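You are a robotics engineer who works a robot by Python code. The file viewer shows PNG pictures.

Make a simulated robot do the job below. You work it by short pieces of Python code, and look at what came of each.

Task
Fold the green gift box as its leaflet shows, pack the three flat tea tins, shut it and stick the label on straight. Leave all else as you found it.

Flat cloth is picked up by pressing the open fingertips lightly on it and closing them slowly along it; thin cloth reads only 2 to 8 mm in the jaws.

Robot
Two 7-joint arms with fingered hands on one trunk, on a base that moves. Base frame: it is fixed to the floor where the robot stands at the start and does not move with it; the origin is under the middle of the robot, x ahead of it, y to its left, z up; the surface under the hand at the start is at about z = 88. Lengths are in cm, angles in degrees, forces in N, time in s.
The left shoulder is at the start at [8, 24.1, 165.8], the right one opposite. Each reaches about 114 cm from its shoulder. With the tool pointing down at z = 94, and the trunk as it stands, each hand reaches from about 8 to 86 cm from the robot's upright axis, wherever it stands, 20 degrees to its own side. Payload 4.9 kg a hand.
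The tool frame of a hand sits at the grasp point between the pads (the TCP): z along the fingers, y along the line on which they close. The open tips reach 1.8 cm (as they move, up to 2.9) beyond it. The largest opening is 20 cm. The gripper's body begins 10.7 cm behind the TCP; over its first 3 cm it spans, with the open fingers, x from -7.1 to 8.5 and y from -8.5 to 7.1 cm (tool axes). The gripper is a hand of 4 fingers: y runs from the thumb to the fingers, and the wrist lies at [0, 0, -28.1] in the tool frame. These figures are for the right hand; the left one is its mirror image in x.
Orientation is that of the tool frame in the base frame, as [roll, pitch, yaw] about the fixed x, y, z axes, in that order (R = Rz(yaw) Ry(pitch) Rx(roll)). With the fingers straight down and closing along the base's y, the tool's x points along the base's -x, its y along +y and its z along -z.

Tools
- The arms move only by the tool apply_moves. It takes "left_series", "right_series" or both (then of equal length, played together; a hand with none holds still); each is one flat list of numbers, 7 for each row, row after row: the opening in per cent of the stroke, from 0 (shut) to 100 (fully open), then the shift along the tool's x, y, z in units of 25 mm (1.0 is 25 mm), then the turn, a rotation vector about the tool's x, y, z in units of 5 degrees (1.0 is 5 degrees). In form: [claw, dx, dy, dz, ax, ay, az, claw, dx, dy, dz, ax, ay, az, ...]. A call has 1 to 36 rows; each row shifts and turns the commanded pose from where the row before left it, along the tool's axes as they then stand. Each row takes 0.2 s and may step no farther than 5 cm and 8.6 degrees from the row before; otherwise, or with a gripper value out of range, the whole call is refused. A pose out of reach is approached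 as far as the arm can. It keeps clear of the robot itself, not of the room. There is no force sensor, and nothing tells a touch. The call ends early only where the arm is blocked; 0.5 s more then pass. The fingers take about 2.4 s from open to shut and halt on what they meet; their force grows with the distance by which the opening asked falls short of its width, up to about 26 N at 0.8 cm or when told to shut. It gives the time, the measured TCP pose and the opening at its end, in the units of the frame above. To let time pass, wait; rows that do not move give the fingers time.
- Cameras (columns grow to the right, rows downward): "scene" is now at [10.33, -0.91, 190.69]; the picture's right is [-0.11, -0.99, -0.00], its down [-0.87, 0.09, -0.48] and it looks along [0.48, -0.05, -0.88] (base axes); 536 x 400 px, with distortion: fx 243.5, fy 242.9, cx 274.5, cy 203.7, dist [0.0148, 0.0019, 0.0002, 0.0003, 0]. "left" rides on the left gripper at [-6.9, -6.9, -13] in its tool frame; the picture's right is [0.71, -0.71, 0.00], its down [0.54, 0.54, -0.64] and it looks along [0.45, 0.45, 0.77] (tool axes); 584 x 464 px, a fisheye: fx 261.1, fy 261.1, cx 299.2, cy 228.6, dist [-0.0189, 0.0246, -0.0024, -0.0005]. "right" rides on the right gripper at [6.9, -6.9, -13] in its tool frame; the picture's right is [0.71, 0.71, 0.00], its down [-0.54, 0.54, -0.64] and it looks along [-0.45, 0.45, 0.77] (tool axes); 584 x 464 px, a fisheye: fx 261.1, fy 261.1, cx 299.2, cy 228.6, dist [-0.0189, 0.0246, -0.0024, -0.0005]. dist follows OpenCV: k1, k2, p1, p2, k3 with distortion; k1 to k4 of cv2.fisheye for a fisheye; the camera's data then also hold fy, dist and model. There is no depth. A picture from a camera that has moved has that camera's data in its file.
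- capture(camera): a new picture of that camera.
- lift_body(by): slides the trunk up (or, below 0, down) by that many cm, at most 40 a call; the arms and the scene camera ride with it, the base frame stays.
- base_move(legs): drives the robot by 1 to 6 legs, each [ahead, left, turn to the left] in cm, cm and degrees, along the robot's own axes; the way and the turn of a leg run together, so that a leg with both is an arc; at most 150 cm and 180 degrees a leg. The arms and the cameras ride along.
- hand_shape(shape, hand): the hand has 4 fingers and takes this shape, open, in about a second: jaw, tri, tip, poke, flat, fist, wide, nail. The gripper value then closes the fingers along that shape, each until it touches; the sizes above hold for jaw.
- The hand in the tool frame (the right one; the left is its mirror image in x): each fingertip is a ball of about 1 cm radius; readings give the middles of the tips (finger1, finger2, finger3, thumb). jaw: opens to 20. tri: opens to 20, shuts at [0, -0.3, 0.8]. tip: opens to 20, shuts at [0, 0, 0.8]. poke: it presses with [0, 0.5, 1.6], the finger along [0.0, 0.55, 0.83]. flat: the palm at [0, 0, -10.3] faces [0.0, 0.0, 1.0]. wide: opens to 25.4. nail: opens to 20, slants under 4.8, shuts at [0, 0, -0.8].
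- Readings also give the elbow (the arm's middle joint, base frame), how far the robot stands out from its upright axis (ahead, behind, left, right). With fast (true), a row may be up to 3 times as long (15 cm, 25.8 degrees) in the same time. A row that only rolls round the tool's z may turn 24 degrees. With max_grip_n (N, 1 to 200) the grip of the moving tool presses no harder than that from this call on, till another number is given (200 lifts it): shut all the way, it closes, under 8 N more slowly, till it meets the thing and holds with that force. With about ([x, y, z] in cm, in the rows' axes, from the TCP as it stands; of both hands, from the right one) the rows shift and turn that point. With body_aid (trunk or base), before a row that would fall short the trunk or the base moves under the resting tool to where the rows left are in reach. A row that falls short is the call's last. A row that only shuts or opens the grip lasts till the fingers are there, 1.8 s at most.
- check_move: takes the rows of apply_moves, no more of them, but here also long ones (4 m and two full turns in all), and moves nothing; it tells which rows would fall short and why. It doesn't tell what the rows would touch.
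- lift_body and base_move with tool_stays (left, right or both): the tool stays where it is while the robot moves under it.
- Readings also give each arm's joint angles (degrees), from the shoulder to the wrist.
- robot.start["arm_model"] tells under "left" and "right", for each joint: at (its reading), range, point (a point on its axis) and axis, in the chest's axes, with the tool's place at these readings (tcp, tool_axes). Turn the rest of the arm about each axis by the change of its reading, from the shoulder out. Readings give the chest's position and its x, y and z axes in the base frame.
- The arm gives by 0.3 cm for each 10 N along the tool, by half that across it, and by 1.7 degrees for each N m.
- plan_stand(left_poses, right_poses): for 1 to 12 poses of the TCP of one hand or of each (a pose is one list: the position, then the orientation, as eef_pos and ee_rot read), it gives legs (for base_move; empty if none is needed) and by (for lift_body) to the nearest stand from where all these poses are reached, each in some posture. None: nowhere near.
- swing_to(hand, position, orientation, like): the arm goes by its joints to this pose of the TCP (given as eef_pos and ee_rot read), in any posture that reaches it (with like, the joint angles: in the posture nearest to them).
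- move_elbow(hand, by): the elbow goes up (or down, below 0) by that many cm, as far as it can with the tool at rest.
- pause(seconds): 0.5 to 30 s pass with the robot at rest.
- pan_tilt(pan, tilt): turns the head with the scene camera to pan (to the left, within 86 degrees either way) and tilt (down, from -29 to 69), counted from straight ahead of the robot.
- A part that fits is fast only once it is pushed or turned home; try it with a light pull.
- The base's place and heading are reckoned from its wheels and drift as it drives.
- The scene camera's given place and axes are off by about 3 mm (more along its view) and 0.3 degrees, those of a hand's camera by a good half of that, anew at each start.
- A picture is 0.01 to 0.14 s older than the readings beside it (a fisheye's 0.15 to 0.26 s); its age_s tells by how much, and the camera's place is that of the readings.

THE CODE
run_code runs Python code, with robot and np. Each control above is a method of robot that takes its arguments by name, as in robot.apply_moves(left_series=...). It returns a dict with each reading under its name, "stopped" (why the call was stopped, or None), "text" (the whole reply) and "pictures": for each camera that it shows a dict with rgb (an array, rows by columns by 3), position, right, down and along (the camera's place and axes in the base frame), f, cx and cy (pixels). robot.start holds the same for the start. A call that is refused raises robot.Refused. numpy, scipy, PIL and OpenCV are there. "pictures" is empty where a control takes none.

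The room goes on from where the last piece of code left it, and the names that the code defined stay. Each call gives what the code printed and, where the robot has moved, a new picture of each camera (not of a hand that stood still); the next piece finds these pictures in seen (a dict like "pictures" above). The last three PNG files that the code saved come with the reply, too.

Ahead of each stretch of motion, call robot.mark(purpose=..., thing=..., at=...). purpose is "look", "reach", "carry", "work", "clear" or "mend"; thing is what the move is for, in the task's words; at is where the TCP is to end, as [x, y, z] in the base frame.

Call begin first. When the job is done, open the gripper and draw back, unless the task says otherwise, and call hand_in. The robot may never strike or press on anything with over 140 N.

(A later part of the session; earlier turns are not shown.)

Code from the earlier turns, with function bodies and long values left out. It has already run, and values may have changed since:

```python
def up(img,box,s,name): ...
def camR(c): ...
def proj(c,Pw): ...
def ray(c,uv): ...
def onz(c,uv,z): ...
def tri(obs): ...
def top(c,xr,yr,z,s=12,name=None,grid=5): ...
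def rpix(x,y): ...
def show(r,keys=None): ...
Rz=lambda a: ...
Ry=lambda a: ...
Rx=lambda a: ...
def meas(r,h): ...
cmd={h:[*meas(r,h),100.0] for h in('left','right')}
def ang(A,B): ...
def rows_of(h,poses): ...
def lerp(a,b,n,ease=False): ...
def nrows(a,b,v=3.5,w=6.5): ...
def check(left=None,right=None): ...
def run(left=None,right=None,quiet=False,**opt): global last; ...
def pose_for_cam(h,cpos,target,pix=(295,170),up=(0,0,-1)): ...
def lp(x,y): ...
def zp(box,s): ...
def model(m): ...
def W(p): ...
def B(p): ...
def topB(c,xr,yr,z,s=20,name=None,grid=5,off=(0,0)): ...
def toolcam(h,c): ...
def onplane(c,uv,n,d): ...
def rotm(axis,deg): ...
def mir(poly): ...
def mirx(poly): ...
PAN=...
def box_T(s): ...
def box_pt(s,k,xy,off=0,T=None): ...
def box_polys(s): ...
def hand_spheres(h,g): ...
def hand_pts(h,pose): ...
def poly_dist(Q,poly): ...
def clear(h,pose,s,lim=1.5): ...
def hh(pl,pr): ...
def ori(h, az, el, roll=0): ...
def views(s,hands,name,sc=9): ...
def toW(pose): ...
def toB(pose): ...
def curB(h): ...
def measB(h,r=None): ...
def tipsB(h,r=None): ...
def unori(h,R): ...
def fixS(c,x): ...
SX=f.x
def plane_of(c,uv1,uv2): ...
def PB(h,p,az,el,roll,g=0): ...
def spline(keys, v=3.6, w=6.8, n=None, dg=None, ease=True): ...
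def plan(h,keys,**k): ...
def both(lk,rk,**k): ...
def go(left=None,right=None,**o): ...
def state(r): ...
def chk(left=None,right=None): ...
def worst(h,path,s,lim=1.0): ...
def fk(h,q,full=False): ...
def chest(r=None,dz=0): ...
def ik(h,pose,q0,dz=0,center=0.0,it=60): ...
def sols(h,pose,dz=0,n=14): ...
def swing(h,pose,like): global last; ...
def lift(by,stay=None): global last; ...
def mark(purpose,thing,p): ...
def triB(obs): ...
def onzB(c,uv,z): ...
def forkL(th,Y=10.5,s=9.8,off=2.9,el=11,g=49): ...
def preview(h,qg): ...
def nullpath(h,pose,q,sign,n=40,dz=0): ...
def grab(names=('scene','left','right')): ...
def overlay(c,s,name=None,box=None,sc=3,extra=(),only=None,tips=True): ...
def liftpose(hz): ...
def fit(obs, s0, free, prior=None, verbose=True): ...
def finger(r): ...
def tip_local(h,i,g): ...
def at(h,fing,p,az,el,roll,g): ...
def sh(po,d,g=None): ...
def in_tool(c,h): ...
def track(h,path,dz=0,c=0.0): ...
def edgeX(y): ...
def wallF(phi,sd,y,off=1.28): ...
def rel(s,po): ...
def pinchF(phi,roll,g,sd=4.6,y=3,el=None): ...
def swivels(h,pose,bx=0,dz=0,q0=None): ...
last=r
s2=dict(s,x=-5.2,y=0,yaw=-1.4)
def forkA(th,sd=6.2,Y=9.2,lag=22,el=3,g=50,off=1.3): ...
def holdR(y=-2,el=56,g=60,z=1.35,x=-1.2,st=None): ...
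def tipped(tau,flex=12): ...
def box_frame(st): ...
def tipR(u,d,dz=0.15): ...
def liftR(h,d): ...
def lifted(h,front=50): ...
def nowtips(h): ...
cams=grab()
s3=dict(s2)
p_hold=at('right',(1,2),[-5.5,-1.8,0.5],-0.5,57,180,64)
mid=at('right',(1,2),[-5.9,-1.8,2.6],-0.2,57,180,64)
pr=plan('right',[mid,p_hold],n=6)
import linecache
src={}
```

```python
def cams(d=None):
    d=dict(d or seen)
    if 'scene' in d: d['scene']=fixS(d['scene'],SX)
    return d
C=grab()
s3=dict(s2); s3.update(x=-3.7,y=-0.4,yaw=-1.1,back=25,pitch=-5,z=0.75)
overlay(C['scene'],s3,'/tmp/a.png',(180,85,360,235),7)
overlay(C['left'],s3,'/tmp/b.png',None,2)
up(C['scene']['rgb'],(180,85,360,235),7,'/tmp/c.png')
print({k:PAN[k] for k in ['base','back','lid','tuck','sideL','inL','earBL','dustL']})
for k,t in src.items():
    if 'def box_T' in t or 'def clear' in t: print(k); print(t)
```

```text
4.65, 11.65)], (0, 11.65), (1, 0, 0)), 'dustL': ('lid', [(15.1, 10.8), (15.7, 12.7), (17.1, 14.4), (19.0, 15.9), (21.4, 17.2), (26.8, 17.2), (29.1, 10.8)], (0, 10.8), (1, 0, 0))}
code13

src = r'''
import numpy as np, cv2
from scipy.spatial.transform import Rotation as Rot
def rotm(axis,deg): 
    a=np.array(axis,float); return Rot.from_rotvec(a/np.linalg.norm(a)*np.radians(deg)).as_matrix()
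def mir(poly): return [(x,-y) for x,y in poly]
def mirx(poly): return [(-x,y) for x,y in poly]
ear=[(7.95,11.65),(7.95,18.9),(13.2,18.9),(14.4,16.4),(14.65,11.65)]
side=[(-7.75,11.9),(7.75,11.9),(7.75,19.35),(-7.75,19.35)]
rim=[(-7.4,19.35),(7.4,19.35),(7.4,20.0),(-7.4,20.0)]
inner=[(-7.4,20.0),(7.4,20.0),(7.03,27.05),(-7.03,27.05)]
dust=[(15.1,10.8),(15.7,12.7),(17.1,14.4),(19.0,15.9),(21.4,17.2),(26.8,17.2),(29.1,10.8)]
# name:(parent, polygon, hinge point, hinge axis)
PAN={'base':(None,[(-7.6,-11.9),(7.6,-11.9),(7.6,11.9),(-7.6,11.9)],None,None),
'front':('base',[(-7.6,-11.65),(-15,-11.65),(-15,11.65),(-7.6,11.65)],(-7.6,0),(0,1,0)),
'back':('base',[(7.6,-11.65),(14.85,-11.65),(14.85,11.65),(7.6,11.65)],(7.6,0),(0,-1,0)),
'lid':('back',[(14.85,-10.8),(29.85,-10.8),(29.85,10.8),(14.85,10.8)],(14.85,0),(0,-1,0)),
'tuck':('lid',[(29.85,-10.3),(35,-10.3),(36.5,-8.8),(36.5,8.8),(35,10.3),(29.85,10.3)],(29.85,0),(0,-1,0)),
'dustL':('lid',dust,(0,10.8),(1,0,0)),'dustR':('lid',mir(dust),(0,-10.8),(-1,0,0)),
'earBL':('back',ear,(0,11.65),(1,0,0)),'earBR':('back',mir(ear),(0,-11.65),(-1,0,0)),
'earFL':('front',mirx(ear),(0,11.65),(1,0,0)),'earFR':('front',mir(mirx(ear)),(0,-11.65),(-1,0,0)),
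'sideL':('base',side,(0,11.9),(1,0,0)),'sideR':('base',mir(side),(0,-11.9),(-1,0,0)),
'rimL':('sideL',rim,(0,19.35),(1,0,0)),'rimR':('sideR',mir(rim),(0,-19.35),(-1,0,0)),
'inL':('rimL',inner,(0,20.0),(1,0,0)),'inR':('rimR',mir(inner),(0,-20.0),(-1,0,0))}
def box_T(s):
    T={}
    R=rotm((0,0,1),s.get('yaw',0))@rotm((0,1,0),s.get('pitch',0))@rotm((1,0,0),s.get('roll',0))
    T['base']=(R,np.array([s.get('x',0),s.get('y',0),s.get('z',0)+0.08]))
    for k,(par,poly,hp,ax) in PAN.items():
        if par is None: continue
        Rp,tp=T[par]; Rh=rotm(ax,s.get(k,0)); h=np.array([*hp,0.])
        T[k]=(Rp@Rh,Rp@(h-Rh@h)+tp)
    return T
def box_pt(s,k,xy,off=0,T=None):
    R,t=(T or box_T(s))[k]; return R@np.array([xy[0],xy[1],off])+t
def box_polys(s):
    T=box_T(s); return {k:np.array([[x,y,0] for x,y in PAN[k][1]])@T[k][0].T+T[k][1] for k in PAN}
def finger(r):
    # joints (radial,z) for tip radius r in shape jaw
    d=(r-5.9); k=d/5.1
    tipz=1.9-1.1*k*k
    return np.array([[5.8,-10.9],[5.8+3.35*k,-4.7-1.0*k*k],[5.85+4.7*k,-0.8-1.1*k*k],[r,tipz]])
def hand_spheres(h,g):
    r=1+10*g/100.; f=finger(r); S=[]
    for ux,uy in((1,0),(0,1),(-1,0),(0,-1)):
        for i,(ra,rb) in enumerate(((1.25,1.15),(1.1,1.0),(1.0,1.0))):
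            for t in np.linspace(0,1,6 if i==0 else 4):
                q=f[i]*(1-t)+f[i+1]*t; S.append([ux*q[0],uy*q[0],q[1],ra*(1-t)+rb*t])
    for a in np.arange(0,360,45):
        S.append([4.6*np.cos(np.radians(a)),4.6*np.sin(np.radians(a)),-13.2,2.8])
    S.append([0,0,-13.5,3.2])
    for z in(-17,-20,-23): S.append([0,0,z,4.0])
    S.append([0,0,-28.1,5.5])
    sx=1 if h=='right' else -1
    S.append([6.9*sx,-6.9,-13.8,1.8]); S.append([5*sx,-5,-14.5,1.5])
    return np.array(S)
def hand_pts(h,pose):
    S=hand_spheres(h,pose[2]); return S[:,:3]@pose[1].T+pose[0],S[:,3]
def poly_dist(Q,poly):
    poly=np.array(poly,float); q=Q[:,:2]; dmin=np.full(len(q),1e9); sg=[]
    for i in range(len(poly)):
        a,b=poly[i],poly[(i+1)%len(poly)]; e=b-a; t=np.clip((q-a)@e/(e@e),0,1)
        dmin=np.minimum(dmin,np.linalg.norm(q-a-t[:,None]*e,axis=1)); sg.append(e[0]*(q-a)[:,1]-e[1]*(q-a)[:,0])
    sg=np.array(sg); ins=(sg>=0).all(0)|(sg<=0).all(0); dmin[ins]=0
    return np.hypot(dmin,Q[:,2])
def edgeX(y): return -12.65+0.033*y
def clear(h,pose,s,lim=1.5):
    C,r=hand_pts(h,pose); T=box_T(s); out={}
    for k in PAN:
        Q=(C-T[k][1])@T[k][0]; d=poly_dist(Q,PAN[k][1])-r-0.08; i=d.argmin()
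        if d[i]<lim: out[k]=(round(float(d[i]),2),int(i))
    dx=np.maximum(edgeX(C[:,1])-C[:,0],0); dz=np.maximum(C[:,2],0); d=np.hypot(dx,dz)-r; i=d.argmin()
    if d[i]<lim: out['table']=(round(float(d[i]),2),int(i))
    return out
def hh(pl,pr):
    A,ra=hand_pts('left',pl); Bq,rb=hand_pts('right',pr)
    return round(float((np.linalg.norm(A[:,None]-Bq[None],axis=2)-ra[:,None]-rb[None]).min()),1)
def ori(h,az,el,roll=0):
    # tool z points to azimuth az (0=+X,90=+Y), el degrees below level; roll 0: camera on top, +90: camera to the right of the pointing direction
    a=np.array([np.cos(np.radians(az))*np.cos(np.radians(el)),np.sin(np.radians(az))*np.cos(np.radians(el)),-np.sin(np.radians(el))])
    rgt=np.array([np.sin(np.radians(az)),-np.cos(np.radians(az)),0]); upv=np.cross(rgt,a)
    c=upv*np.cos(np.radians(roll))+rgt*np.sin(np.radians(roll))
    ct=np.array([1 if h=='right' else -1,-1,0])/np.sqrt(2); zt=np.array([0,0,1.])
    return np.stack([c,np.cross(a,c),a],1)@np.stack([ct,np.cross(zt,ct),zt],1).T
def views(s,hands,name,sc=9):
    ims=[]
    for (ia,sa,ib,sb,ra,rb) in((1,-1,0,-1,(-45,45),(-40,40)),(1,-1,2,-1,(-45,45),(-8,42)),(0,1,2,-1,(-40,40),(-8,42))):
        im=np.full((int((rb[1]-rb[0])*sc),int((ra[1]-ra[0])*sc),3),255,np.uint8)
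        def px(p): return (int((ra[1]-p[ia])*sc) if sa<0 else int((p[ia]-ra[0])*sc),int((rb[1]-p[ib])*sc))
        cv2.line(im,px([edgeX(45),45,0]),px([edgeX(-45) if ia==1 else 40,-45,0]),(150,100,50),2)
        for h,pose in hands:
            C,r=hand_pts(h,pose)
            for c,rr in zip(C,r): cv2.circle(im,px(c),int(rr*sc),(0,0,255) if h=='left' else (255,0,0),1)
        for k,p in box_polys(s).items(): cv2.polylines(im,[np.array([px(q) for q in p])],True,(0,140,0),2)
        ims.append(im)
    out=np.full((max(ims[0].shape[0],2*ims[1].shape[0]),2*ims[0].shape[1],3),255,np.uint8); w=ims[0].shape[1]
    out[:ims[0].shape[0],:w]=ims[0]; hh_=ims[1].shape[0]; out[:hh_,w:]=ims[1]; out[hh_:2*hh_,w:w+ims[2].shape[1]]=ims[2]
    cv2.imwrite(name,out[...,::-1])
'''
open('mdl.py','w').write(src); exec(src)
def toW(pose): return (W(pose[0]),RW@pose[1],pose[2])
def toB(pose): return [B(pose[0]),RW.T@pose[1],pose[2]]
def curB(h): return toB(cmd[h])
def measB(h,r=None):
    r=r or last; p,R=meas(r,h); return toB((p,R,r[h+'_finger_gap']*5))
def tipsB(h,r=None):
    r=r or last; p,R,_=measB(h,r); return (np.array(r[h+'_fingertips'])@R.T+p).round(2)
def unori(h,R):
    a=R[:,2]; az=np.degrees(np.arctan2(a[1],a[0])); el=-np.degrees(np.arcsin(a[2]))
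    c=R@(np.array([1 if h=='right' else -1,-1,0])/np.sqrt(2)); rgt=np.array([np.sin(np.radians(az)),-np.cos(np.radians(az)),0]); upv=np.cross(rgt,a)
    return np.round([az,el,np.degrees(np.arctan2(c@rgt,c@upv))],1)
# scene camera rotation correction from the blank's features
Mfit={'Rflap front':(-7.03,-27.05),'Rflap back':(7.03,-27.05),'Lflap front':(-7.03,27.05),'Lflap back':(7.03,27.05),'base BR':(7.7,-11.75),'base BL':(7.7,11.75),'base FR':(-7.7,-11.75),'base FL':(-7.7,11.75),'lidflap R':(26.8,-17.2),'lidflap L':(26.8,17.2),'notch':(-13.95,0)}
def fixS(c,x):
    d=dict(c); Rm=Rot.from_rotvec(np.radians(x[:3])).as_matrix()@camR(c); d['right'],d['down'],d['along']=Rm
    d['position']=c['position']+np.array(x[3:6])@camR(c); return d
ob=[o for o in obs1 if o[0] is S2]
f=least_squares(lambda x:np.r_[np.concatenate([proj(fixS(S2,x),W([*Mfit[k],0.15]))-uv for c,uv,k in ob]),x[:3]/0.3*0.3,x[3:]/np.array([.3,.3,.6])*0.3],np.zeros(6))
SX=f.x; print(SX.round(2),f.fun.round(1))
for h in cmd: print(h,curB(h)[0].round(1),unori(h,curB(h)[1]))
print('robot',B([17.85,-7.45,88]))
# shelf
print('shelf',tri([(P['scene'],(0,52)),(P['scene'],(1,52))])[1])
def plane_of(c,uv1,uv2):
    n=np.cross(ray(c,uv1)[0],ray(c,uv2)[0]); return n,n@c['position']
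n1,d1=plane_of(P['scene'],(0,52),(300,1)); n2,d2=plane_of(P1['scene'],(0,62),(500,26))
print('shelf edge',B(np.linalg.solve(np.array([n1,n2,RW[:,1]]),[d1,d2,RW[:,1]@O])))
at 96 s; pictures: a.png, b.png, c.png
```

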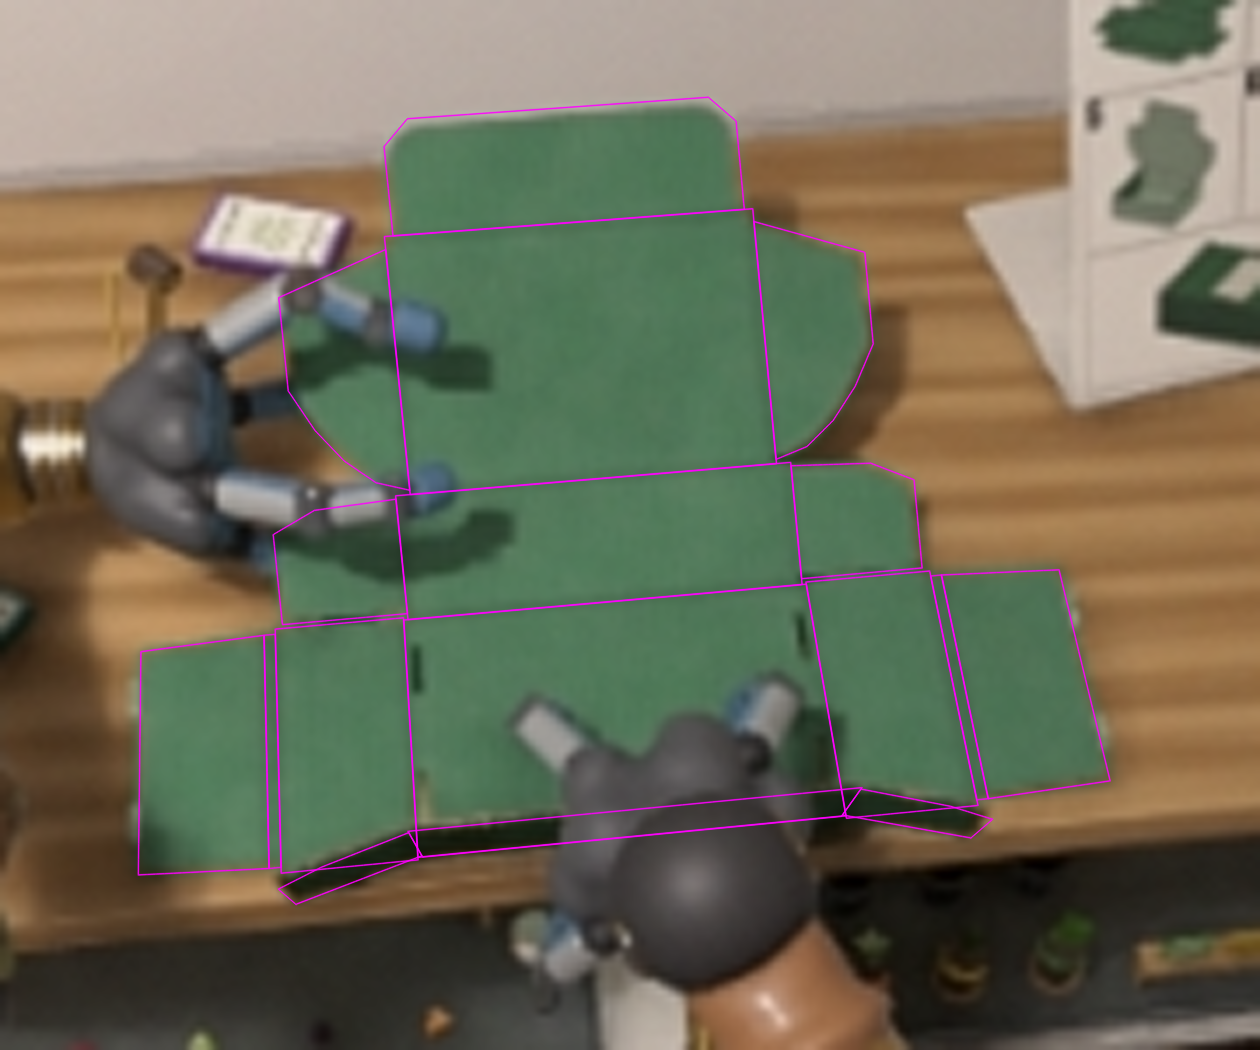

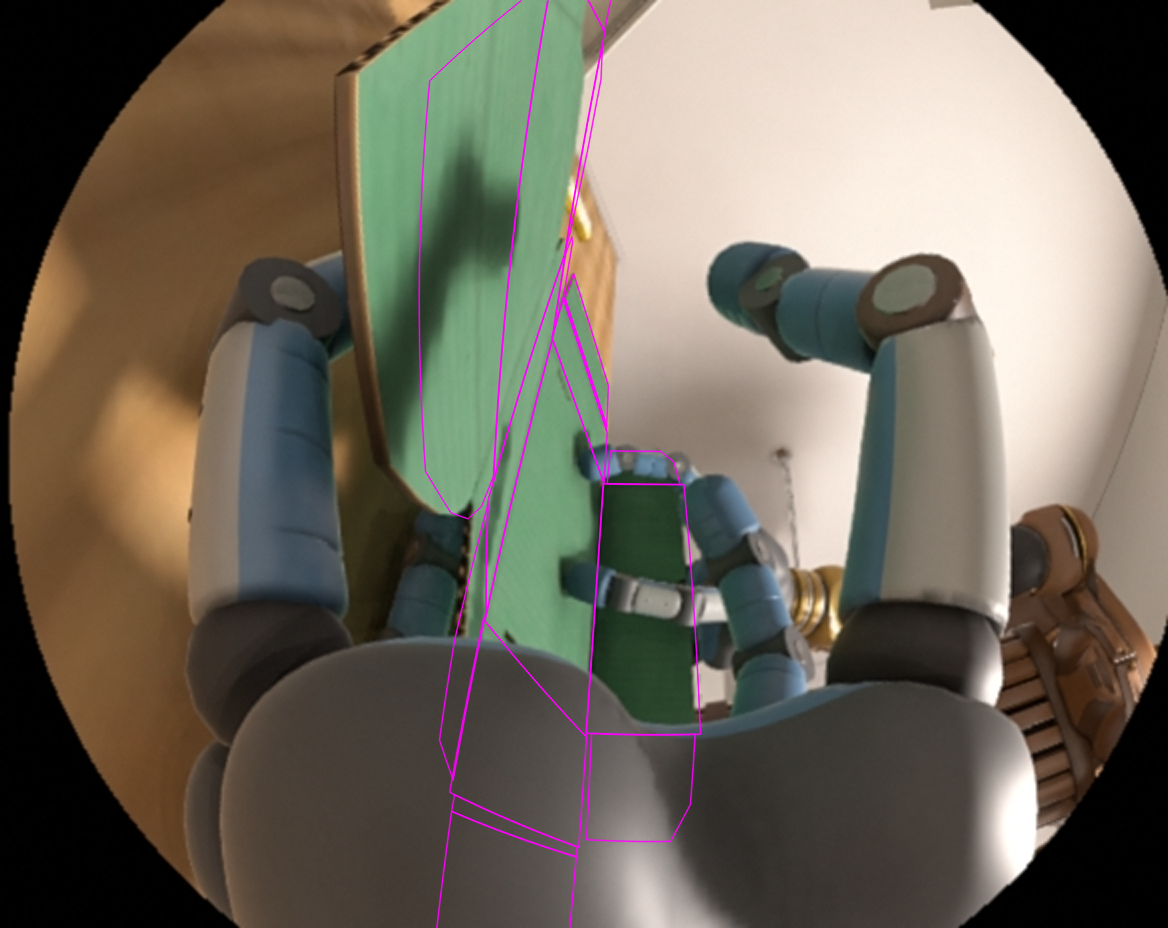

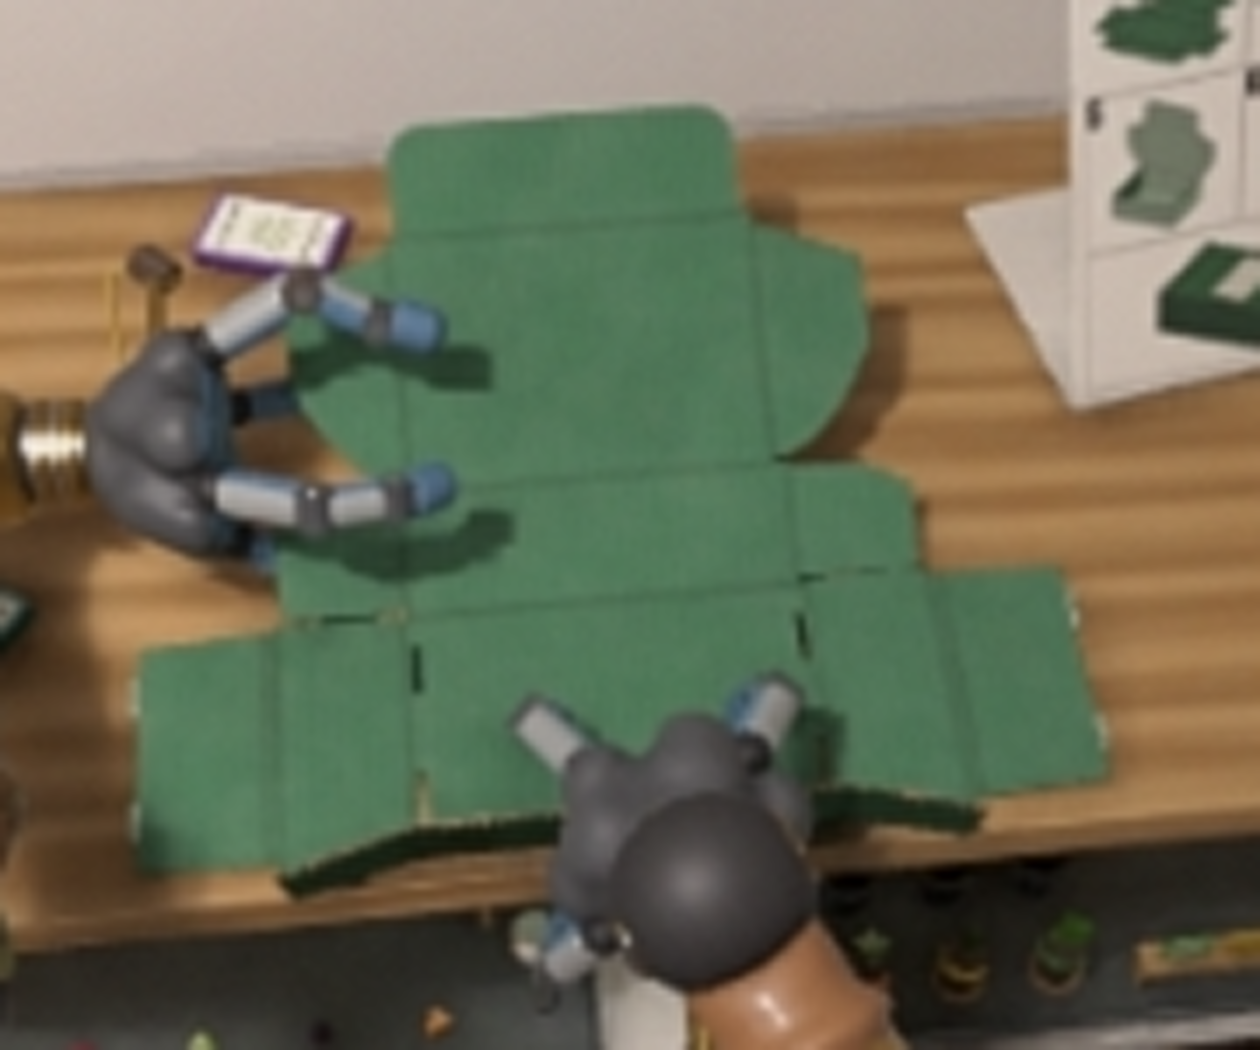

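```python
z=zp((180,85),7); S=C['scene']; Lc=C['left']
ob=[(S,z(140,872),'inL',(-7.03,27.05)),(S,z(142,650),'inL',(7.03,27.05)),(S,z(1060,570),'inR',(7.03,-27.05)),(S,z(1108,775),'inR',(-7.03,-27.05)),
(S,z(405,617),'base',(7.7,11.75)),(S,z(802,578),'base',(7.7,-11.75)),(S,z(748,214),'lid',(29.85,-10.8)),(S,z(860,256),'dustR',(26.8,-17.2)),(S,z(778,458),'back',(14.85,-10.8)),
(Lc,(173,37),'dustL',(26.8,17.2)),(Lc,(192,233),'dustL',(21.4,17.2))]
s3=fit(ob,s3,['x','y','yaw','pitch','z','back','roll'])
print(clear('left',measB('left'),s3,2)); print(clear('right',measB('right'),s3,2))
print(box_pt(s3,'base',(-7.6,0)),box_pt(s3,'base',(7.6,0)))
```

```text
{'x': -3.6, 'y': -0.4, 'yaw': -0.9, 'z': 0.8, 'front': 77.0, 'earFL': -16.0, 'earFR': -16.0, 'back': 22.4, 'pitch': -5.0, 'roll': -0.0}
[[-0.4, 0.2], [-0.4, 0.0], [-0.5, -0.7], [0.1, 0.1], [-0.1, -0.1], [-0.1, 0.2], [-0.1, -0.3], [-0.2, -0.3], [-0.7, 0.5], [0.0, 0.1], [0.0, -0.2]]
{'back': (-0.95, 27), 'lid': (0.15, 41), 'dustL': (0.69, 31), 'earBL': (-1.1, 16), 'sideL': (1.4, 19), 'table': (0.32, 19)}
{'base': (-0.08, 41), 'front': (1.59, 29), 'table': (0.2, 55)}
[-11.13160035  -0.24875792   0.2440322 ] [ 4.00966927 -0.47578812  1.55948338]
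at 96 s; pictures: none, as the robot has not moved
```

```python
s2.update(x=-3.6,y=-0.4,yaw=-0.9,z=0.08)
FK=[(43,6.4,24,3,50),(52,6.3,24,3,46),(62,6.3,23,3,42),(72,6.3,22,4,38),(82,6.3,21,5,35),(92,6.3,20,6,32),(102,6.3,19,8,29),(111,6.3,18,10,27),(119,6.3,17,12,25),(126,6.3,16,14,24),(132,6.3,15,16,23),(137,6.3,15,18,22),(141,6.3,15,19,22)]
fk=[forkA(th,sd,9.2,lag,el,g) for th,sd,lag,el,g in FK]
pR=measB('right')
for (th,*_),p in zip(FK,fk):
    s=dict(s2); s['back']=th
    print(th,p[0].round(1),clear('left',p,s,1.0),'| R',clear('right',sh(pR,(0,0,-0.4)),s,1.0),hh(p,pR))
track('left',plan('left',fk))
s=dict(s2); s['back']=137
views(s,[('left',fk[-2]),('right',pR)],'/tmp/v.png')
```

```text
43 [12.3  9.1  9. ] {'back': (0.23, 27), 'lid': (0.48, 27), 'earBL': (-0.01, 16), 'table': (0.47, 19)} | R {'base': (0.09, 41), 'front': (0.87, 16), 'table': (0.2, 55)} 13.6
52 [10.7  9.1  9.7] {'back': (0.23, 27), 'lid': (0.54, 27), 'earBL': (0.16, 16), 'table': (0.75, 19)} | R {'base': (0.09, 41), 'front': (0.87, 16), 'table': (0.2, 55)} 11.9
62 [ 8.8  9.1 10.3] {'back': (0.22, 27), 'lid': (0.54, 27), 'earBL': (0.39, 16)} | R {'base': (0.09, 41), 'front': (0.87, 16), 'table': (0.2, 55)} 10.2
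72 [ 6.9  9.1 10.6] {'back': (0.22, 27), 'lid': (0.54, 27), 'earBL': (0.55, 16)} | R {'base': (0.09, 41), 'front': (0.87, 16), 'table': (0.2, 55)} 8.7
82 [ 5.1  9.1 10.6] {'back': (0.22, 27), 'lid': (0.54, 27), 'earBL': (0.75, 16)} | R {'base': (0.09, 41), 'front': (0.87, 16), 'table': (0.2, 55)} 7.4
92 [ 3.3  9.1 10.3] {'back': (0.22, 27), 'lid': (0.54, 27), 'earBL': (0.96, 25)} | R {'base': (0.09, 41), 'front': (0.87, 16), 'table': (0.2, 55)} 6.3
102 [1.7 9.1 9.7] {'back': (0.22, 27), 'lid': (0.53, 27), 'earBL': (0.99, 25)} | R {'base': (0.09, 41), 'front': (0.87, 16), 'table': (0.2, 55)} 5.3
111 [0.4 9.1 9.1] {'back': (0.22, 27), 'lid': (0.53, 27)} | R {'base': (0.09, 41), 'front': (0.87, 16), 'table': (0.2, 55)} 4.5
119 [-0.7  9.1  8.3] {'back': (0.22, 27), 'lid': (0.53, 27)} | R {'base': (0.09, 41), 'front': (0.87, 16), 'table': (0.2, 55)} 4.1
126 [-1.6  9.2  7.6] {'back': (0.21, 27), 'lid': (0.53, 27), 'dustL': (0.83, 44)} | R {'base': (0.09, 41), 'front': (0.87, 16), 'table': (0.2, 55)} 3.3
132 [-2.2  9.3  6.9] {'back': (0.21, 27), 'lid': (0.53, 27), 'dustL': (0.53, 44), 'sideL': (0.66, 5), 'table': (0.9, 5)} | R {'base': (0.09, 41), 'front': (0.87, 16), 'table': (0.2, 55)} 2.7
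137 [-2.7  9.3  6.3] {'back': (0.21, 27), 'lid': (0.53, 27), 'dustL': (0.09, 44), 'sideL': (0.24, 5), 'table': (0.48, 5)} | R {'base': (0.09, 41), 'front': (0.87, 16), 'lid': (0.61, 59), 'tuck': (0.66, 59), 'table': (0.2, 55)} 2.4
141 [-3.1  9.4  5.9] {'base': (0.66, 9), 'back': (0.21, 27), 'lid': (0.53, 27), 'dustL': (-0.13, 44), 'sideL': (-0.2, 5), 'rimL': (0.94, 3), 'table': (0.04, 5)} | R {'base': (0.09, 41), 'front': (0.87, 16), 'lid': (-0.91, 59), 'tuck': (-0.87, 59), 'table': (0.2, 55)} 2.3
Traceback (most recent call last):
  File "code72", line 8, in <module>
    track('left',plan('left',fk))
    ~~~~~^^^^^^^^^^^^^^^^^^^^^^^^
  File "code34", line 5, in track
    q,e,pts,mg=ik(h,po,q,dz,c); mgs.append((round(mg),round(e,1)))
               ~~^^^^^^^^^^^^^
  File "code15", line 19, in ik
    t,Rt,pts,axs=fk(h,q,True)
                 ~~^^^^^^^^^^
TypeError: 'list' object is not callable
at 96 s; pictures: none, as the robot has not moved
```

```python
import ast,types,re
SRC={k:''.join(v[2]) for k,v in linecache.cache.items() if k.startswith('code') and len(v)>2}
DEFS={}
for k in sorted(SRC,key=lambda s:int(s[4:])):
    try: tr=ast.parse(SRC[k])
    except Exception: continue
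    for nd in tr.body:
        if isinstance(nd,ast.FunctionDef): DEFS[nd.name]=(k,ast.get_source_segment(SRC[k],nd))
bad=[n for n in DEFS if not isinstance(globals().get(n),types.FunctionType)]
print('overwritten',bad)
arc=list(fk)
exec(DEFS['fk'][1])
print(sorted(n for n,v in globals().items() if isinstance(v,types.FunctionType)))
track('left',plan('left',arc))
sb=dict(s2); sb['back']=137
views(sb,[('left',arc[-2]),('right',pR)],'/tmp/v.png')
print(DEFS['ik'][1]); print(DEFS['fk'][1]); print(DEFS['hand_spheres'][1] if 'hand_spheres' in DEFS else ''); print(DEFS['sols'][1]);print(DEFS['swivels'][1])
```

```text
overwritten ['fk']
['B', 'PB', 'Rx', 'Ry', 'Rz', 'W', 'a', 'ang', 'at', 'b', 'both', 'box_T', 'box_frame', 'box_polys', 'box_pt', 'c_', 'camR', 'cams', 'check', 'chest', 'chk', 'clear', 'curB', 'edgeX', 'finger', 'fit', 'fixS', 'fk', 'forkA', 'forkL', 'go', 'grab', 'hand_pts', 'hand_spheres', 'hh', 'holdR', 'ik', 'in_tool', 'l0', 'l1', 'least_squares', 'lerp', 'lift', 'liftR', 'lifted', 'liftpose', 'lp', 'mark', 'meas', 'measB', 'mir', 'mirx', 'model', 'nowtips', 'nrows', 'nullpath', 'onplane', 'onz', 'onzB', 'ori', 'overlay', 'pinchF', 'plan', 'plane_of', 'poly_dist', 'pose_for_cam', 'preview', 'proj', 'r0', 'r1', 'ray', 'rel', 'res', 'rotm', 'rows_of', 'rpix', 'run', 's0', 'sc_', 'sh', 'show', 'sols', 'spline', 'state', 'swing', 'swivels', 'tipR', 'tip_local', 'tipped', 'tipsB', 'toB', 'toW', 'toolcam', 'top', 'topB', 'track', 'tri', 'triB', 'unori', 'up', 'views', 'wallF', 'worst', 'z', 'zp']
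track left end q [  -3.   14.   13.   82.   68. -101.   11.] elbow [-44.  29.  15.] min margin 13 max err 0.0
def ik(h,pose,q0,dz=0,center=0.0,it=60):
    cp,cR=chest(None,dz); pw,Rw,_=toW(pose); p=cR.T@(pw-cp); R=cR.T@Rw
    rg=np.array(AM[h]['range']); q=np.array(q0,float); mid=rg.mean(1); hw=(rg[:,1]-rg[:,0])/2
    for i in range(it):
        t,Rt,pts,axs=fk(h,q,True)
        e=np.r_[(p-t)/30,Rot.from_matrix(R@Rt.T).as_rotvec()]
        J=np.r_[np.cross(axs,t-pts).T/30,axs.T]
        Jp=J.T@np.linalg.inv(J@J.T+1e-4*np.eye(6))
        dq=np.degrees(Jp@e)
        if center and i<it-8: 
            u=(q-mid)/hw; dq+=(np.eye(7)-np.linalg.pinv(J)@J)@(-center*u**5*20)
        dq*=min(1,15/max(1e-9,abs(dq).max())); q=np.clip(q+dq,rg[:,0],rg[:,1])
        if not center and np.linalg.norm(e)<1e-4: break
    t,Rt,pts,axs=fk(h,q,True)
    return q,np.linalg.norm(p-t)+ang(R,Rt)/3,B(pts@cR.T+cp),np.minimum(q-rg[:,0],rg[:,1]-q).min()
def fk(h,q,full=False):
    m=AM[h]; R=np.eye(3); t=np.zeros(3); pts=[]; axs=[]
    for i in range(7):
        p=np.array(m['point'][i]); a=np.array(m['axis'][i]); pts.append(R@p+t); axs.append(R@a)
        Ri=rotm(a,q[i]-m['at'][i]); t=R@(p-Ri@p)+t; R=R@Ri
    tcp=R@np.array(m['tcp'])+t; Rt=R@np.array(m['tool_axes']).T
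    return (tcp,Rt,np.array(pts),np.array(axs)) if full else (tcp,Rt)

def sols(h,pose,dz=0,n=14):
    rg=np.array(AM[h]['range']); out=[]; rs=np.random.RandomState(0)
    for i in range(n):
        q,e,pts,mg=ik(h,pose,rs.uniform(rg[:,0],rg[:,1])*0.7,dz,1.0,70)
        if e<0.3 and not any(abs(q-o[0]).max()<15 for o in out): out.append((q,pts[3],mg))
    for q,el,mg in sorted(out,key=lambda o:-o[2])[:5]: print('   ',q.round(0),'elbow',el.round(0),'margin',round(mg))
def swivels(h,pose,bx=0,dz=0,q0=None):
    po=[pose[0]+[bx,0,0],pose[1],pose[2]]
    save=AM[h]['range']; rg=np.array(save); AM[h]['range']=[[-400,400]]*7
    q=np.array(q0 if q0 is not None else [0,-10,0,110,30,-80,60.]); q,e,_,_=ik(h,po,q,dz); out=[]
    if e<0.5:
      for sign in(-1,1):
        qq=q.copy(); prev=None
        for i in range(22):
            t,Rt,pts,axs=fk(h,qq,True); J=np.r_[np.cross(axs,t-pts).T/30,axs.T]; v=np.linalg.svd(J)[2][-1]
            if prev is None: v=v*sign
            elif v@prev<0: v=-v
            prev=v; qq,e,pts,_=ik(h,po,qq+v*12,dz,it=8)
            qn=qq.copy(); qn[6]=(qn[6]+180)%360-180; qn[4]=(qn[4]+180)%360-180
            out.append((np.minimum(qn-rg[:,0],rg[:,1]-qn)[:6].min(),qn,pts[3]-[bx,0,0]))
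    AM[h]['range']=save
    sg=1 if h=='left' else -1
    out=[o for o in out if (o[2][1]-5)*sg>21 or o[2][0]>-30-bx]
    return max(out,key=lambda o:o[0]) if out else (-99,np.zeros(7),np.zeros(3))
at 96 s; pictures: v.png
```

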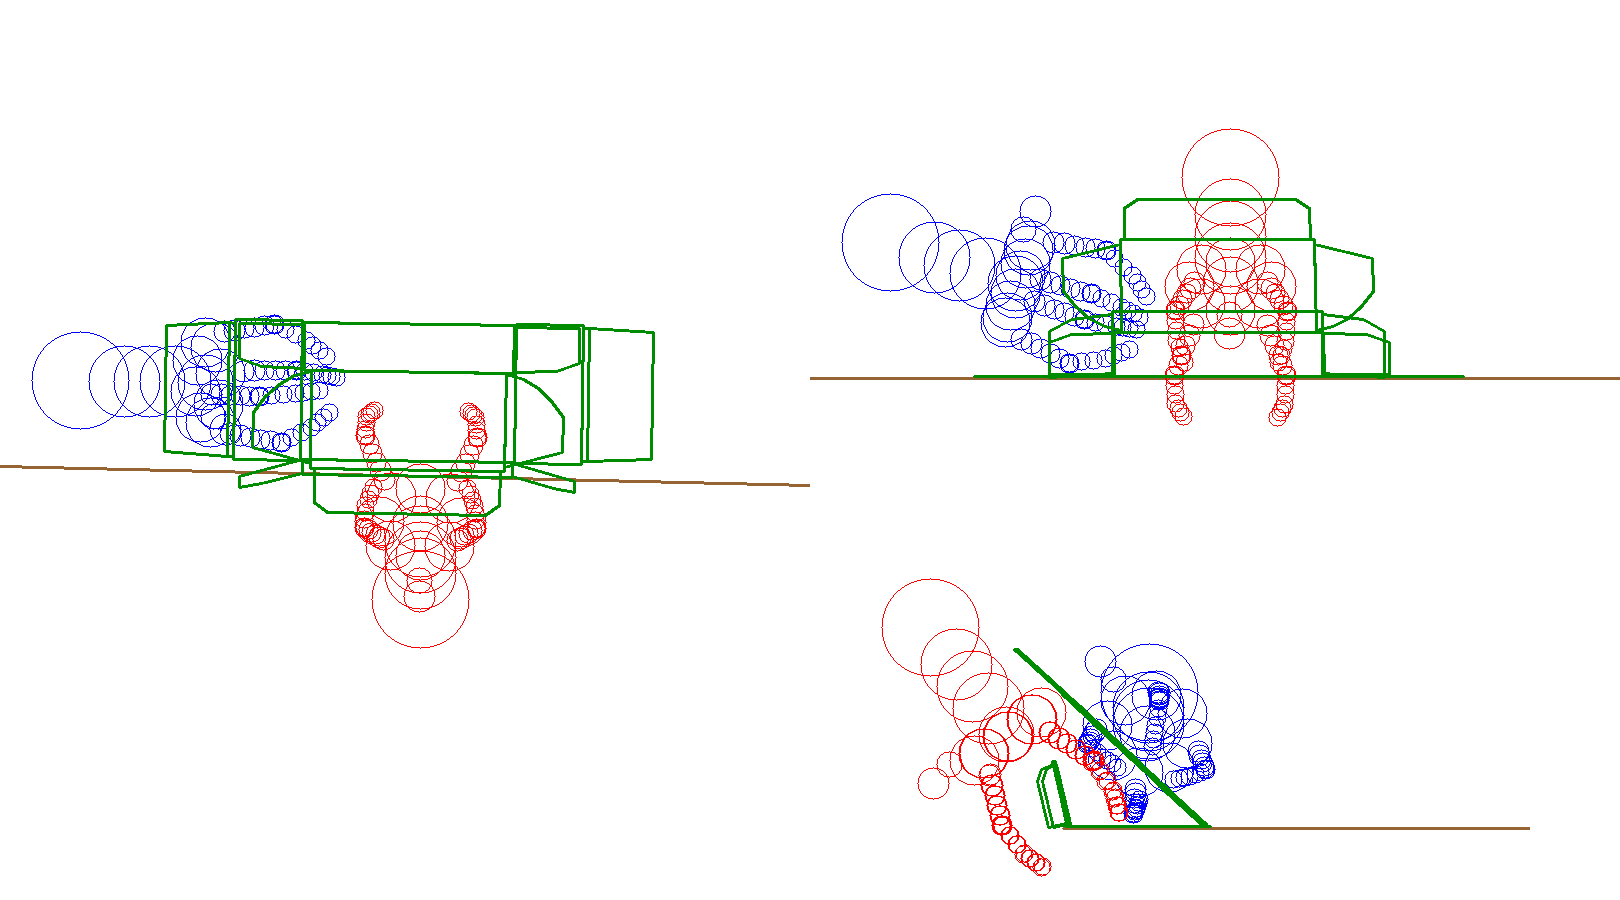

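```python
pl=plan('left',arc[:7],v=1.6,w=5.5)
hr=sh(p_hold,(0,0,-0.2))
prr=plan('right',[hr],n=3)
print(len(pl))
mark('work','green gift box: fold back wall up',arc[6][0])
r=go(left=pl,right=prr)
print(tipsB('left'),tipsB('right'))
C=cams()
sb=dict(s2); sb['back']=98
overlay(C['scene'],sb,'/tmp/a.png',(180,85,360,235),7)
overlay(C['left'],sb,'/tmp/b.png',None,2)
```

```text
14
t 99.3 stopped None chest z 145.83
left [1.47 9.11 9.85] [-90.9   8.   -6.6] gap 5.6 err [-0.24  0.02  0.11] 0.4 elbow [-39.  29.  17.] q [-3.6, 19.5, 17.0, 72.9, 76.5, -102.4, 51.3]
right [-10.01  -1.79  -0.97] [  -0.3   55.1 -179.9] gap 12.86 err [ 0.31 -0.03  0.91] 1.9 elbow [-63. -19.  13.] q [-18.1, -10.4, -9.5, 118.8, -16.7, -76.7, -19.6]
[[ 3.67  8.45 11.47]
 [ 3.5   8.86  7.75]
 [-0.7   8.97  8.05]
 [-0.52  8.27 12.29]] [[-13.82   3.51  -4.58]
 [ -5.21   3.4    1.35]
 [ -5.28  -7.09   1.33]
 [-13.89  -6.99  -4.6 ]]
at 99 s; pictures: scene, right, left, a.png, b.png
```

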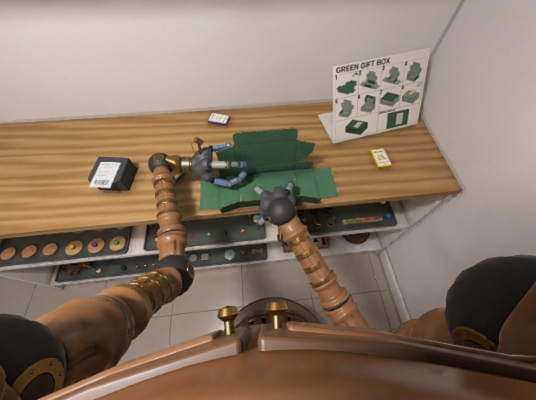

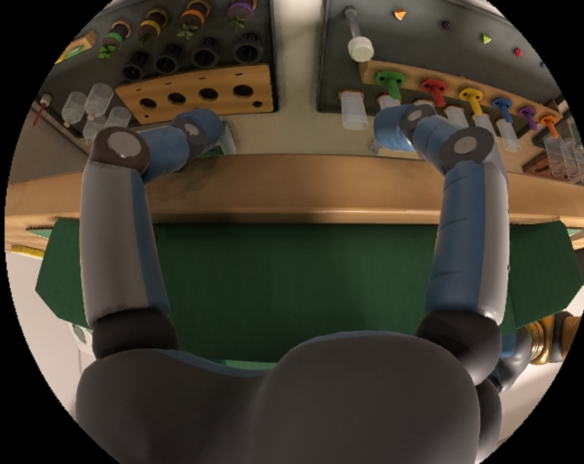

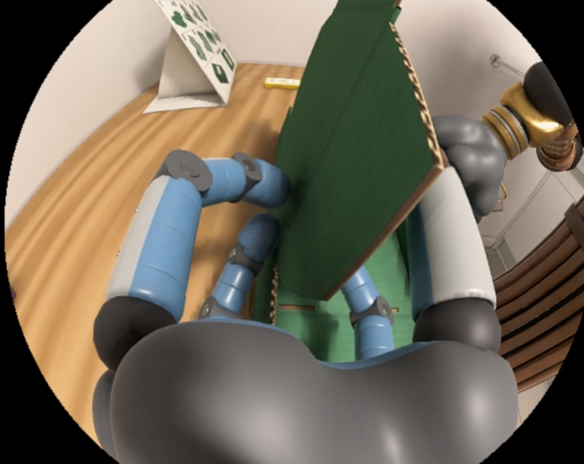

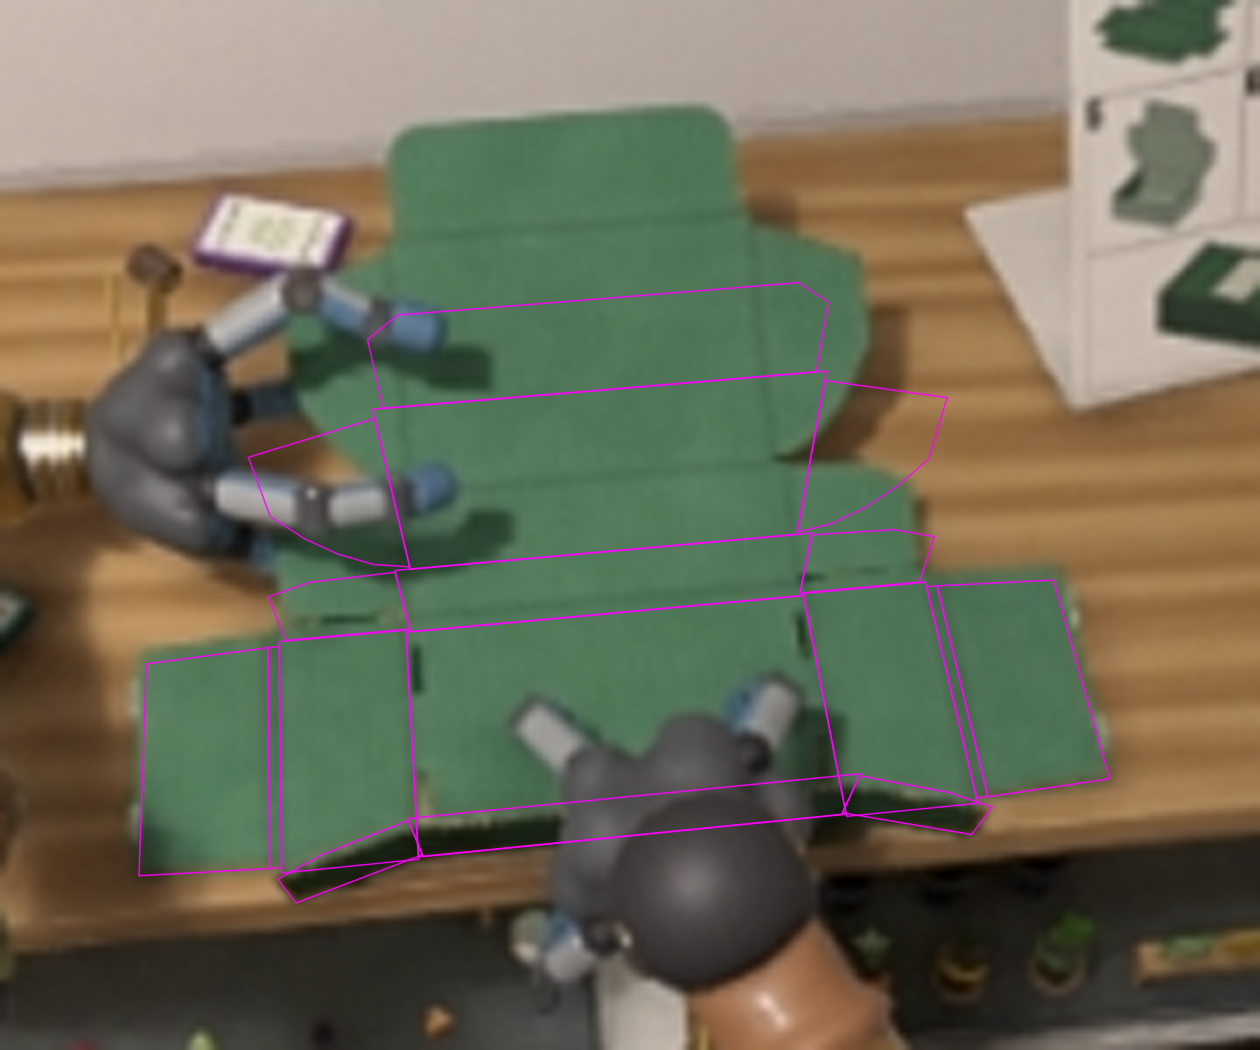

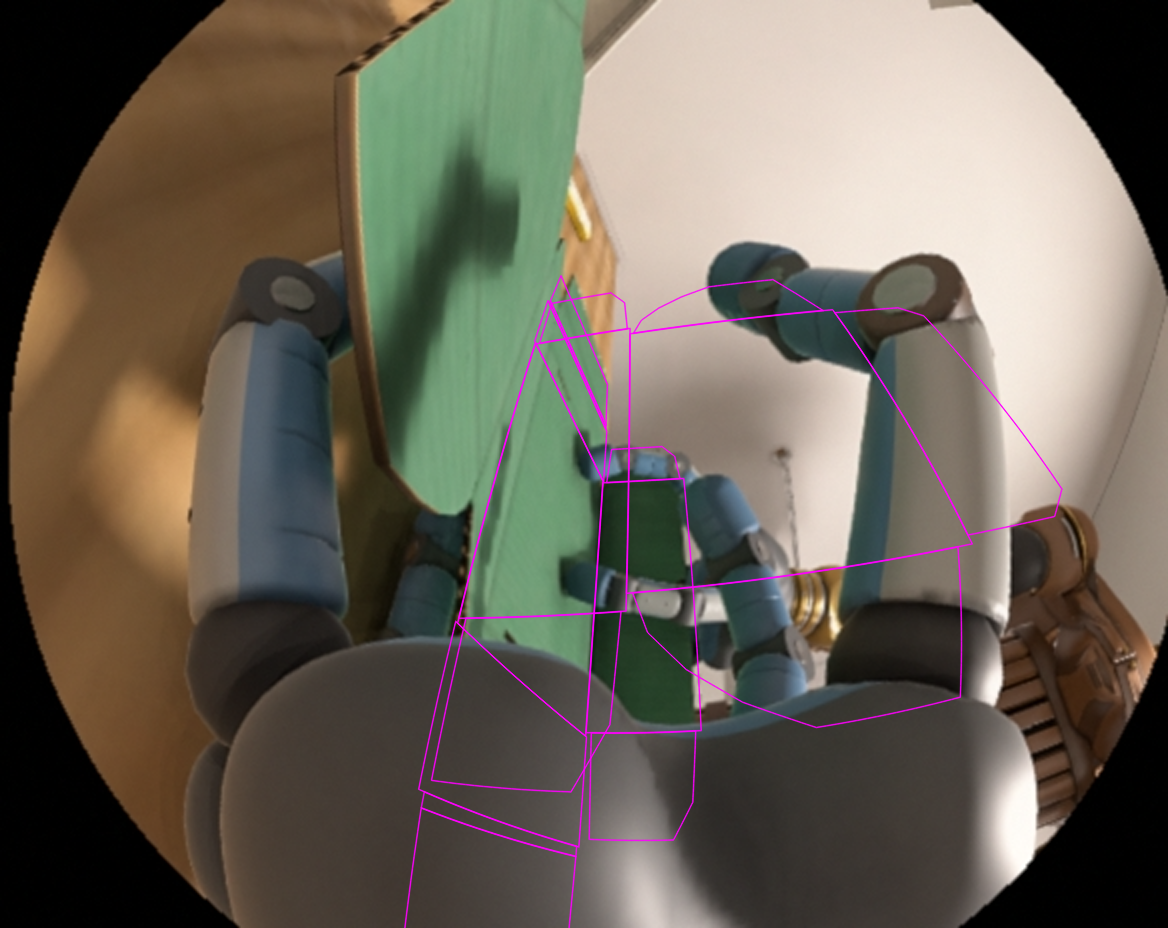

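```python
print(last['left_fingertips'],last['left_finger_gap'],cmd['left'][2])
C=grab()
sb=dict(s2); sb['back']=98
overlay(C['scene'],sb,'/tmp/a.png',(180,85,360,235),7)
overlay(C['left'],sb,'/tmp/b.png',None,2)
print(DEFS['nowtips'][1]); print(nowtips('left'))
```

```text
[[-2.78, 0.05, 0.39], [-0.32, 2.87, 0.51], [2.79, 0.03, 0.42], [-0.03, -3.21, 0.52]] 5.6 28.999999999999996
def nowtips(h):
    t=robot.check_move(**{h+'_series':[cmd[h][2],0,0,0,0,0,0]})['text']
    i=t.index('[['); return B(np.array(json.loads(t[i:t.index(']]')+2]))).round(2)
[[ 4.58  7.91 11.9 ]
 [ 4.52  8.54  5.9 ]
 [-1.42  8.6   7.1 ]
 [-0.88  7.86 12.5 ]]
at 100 s; pictures: scene, a.png, b.png
```

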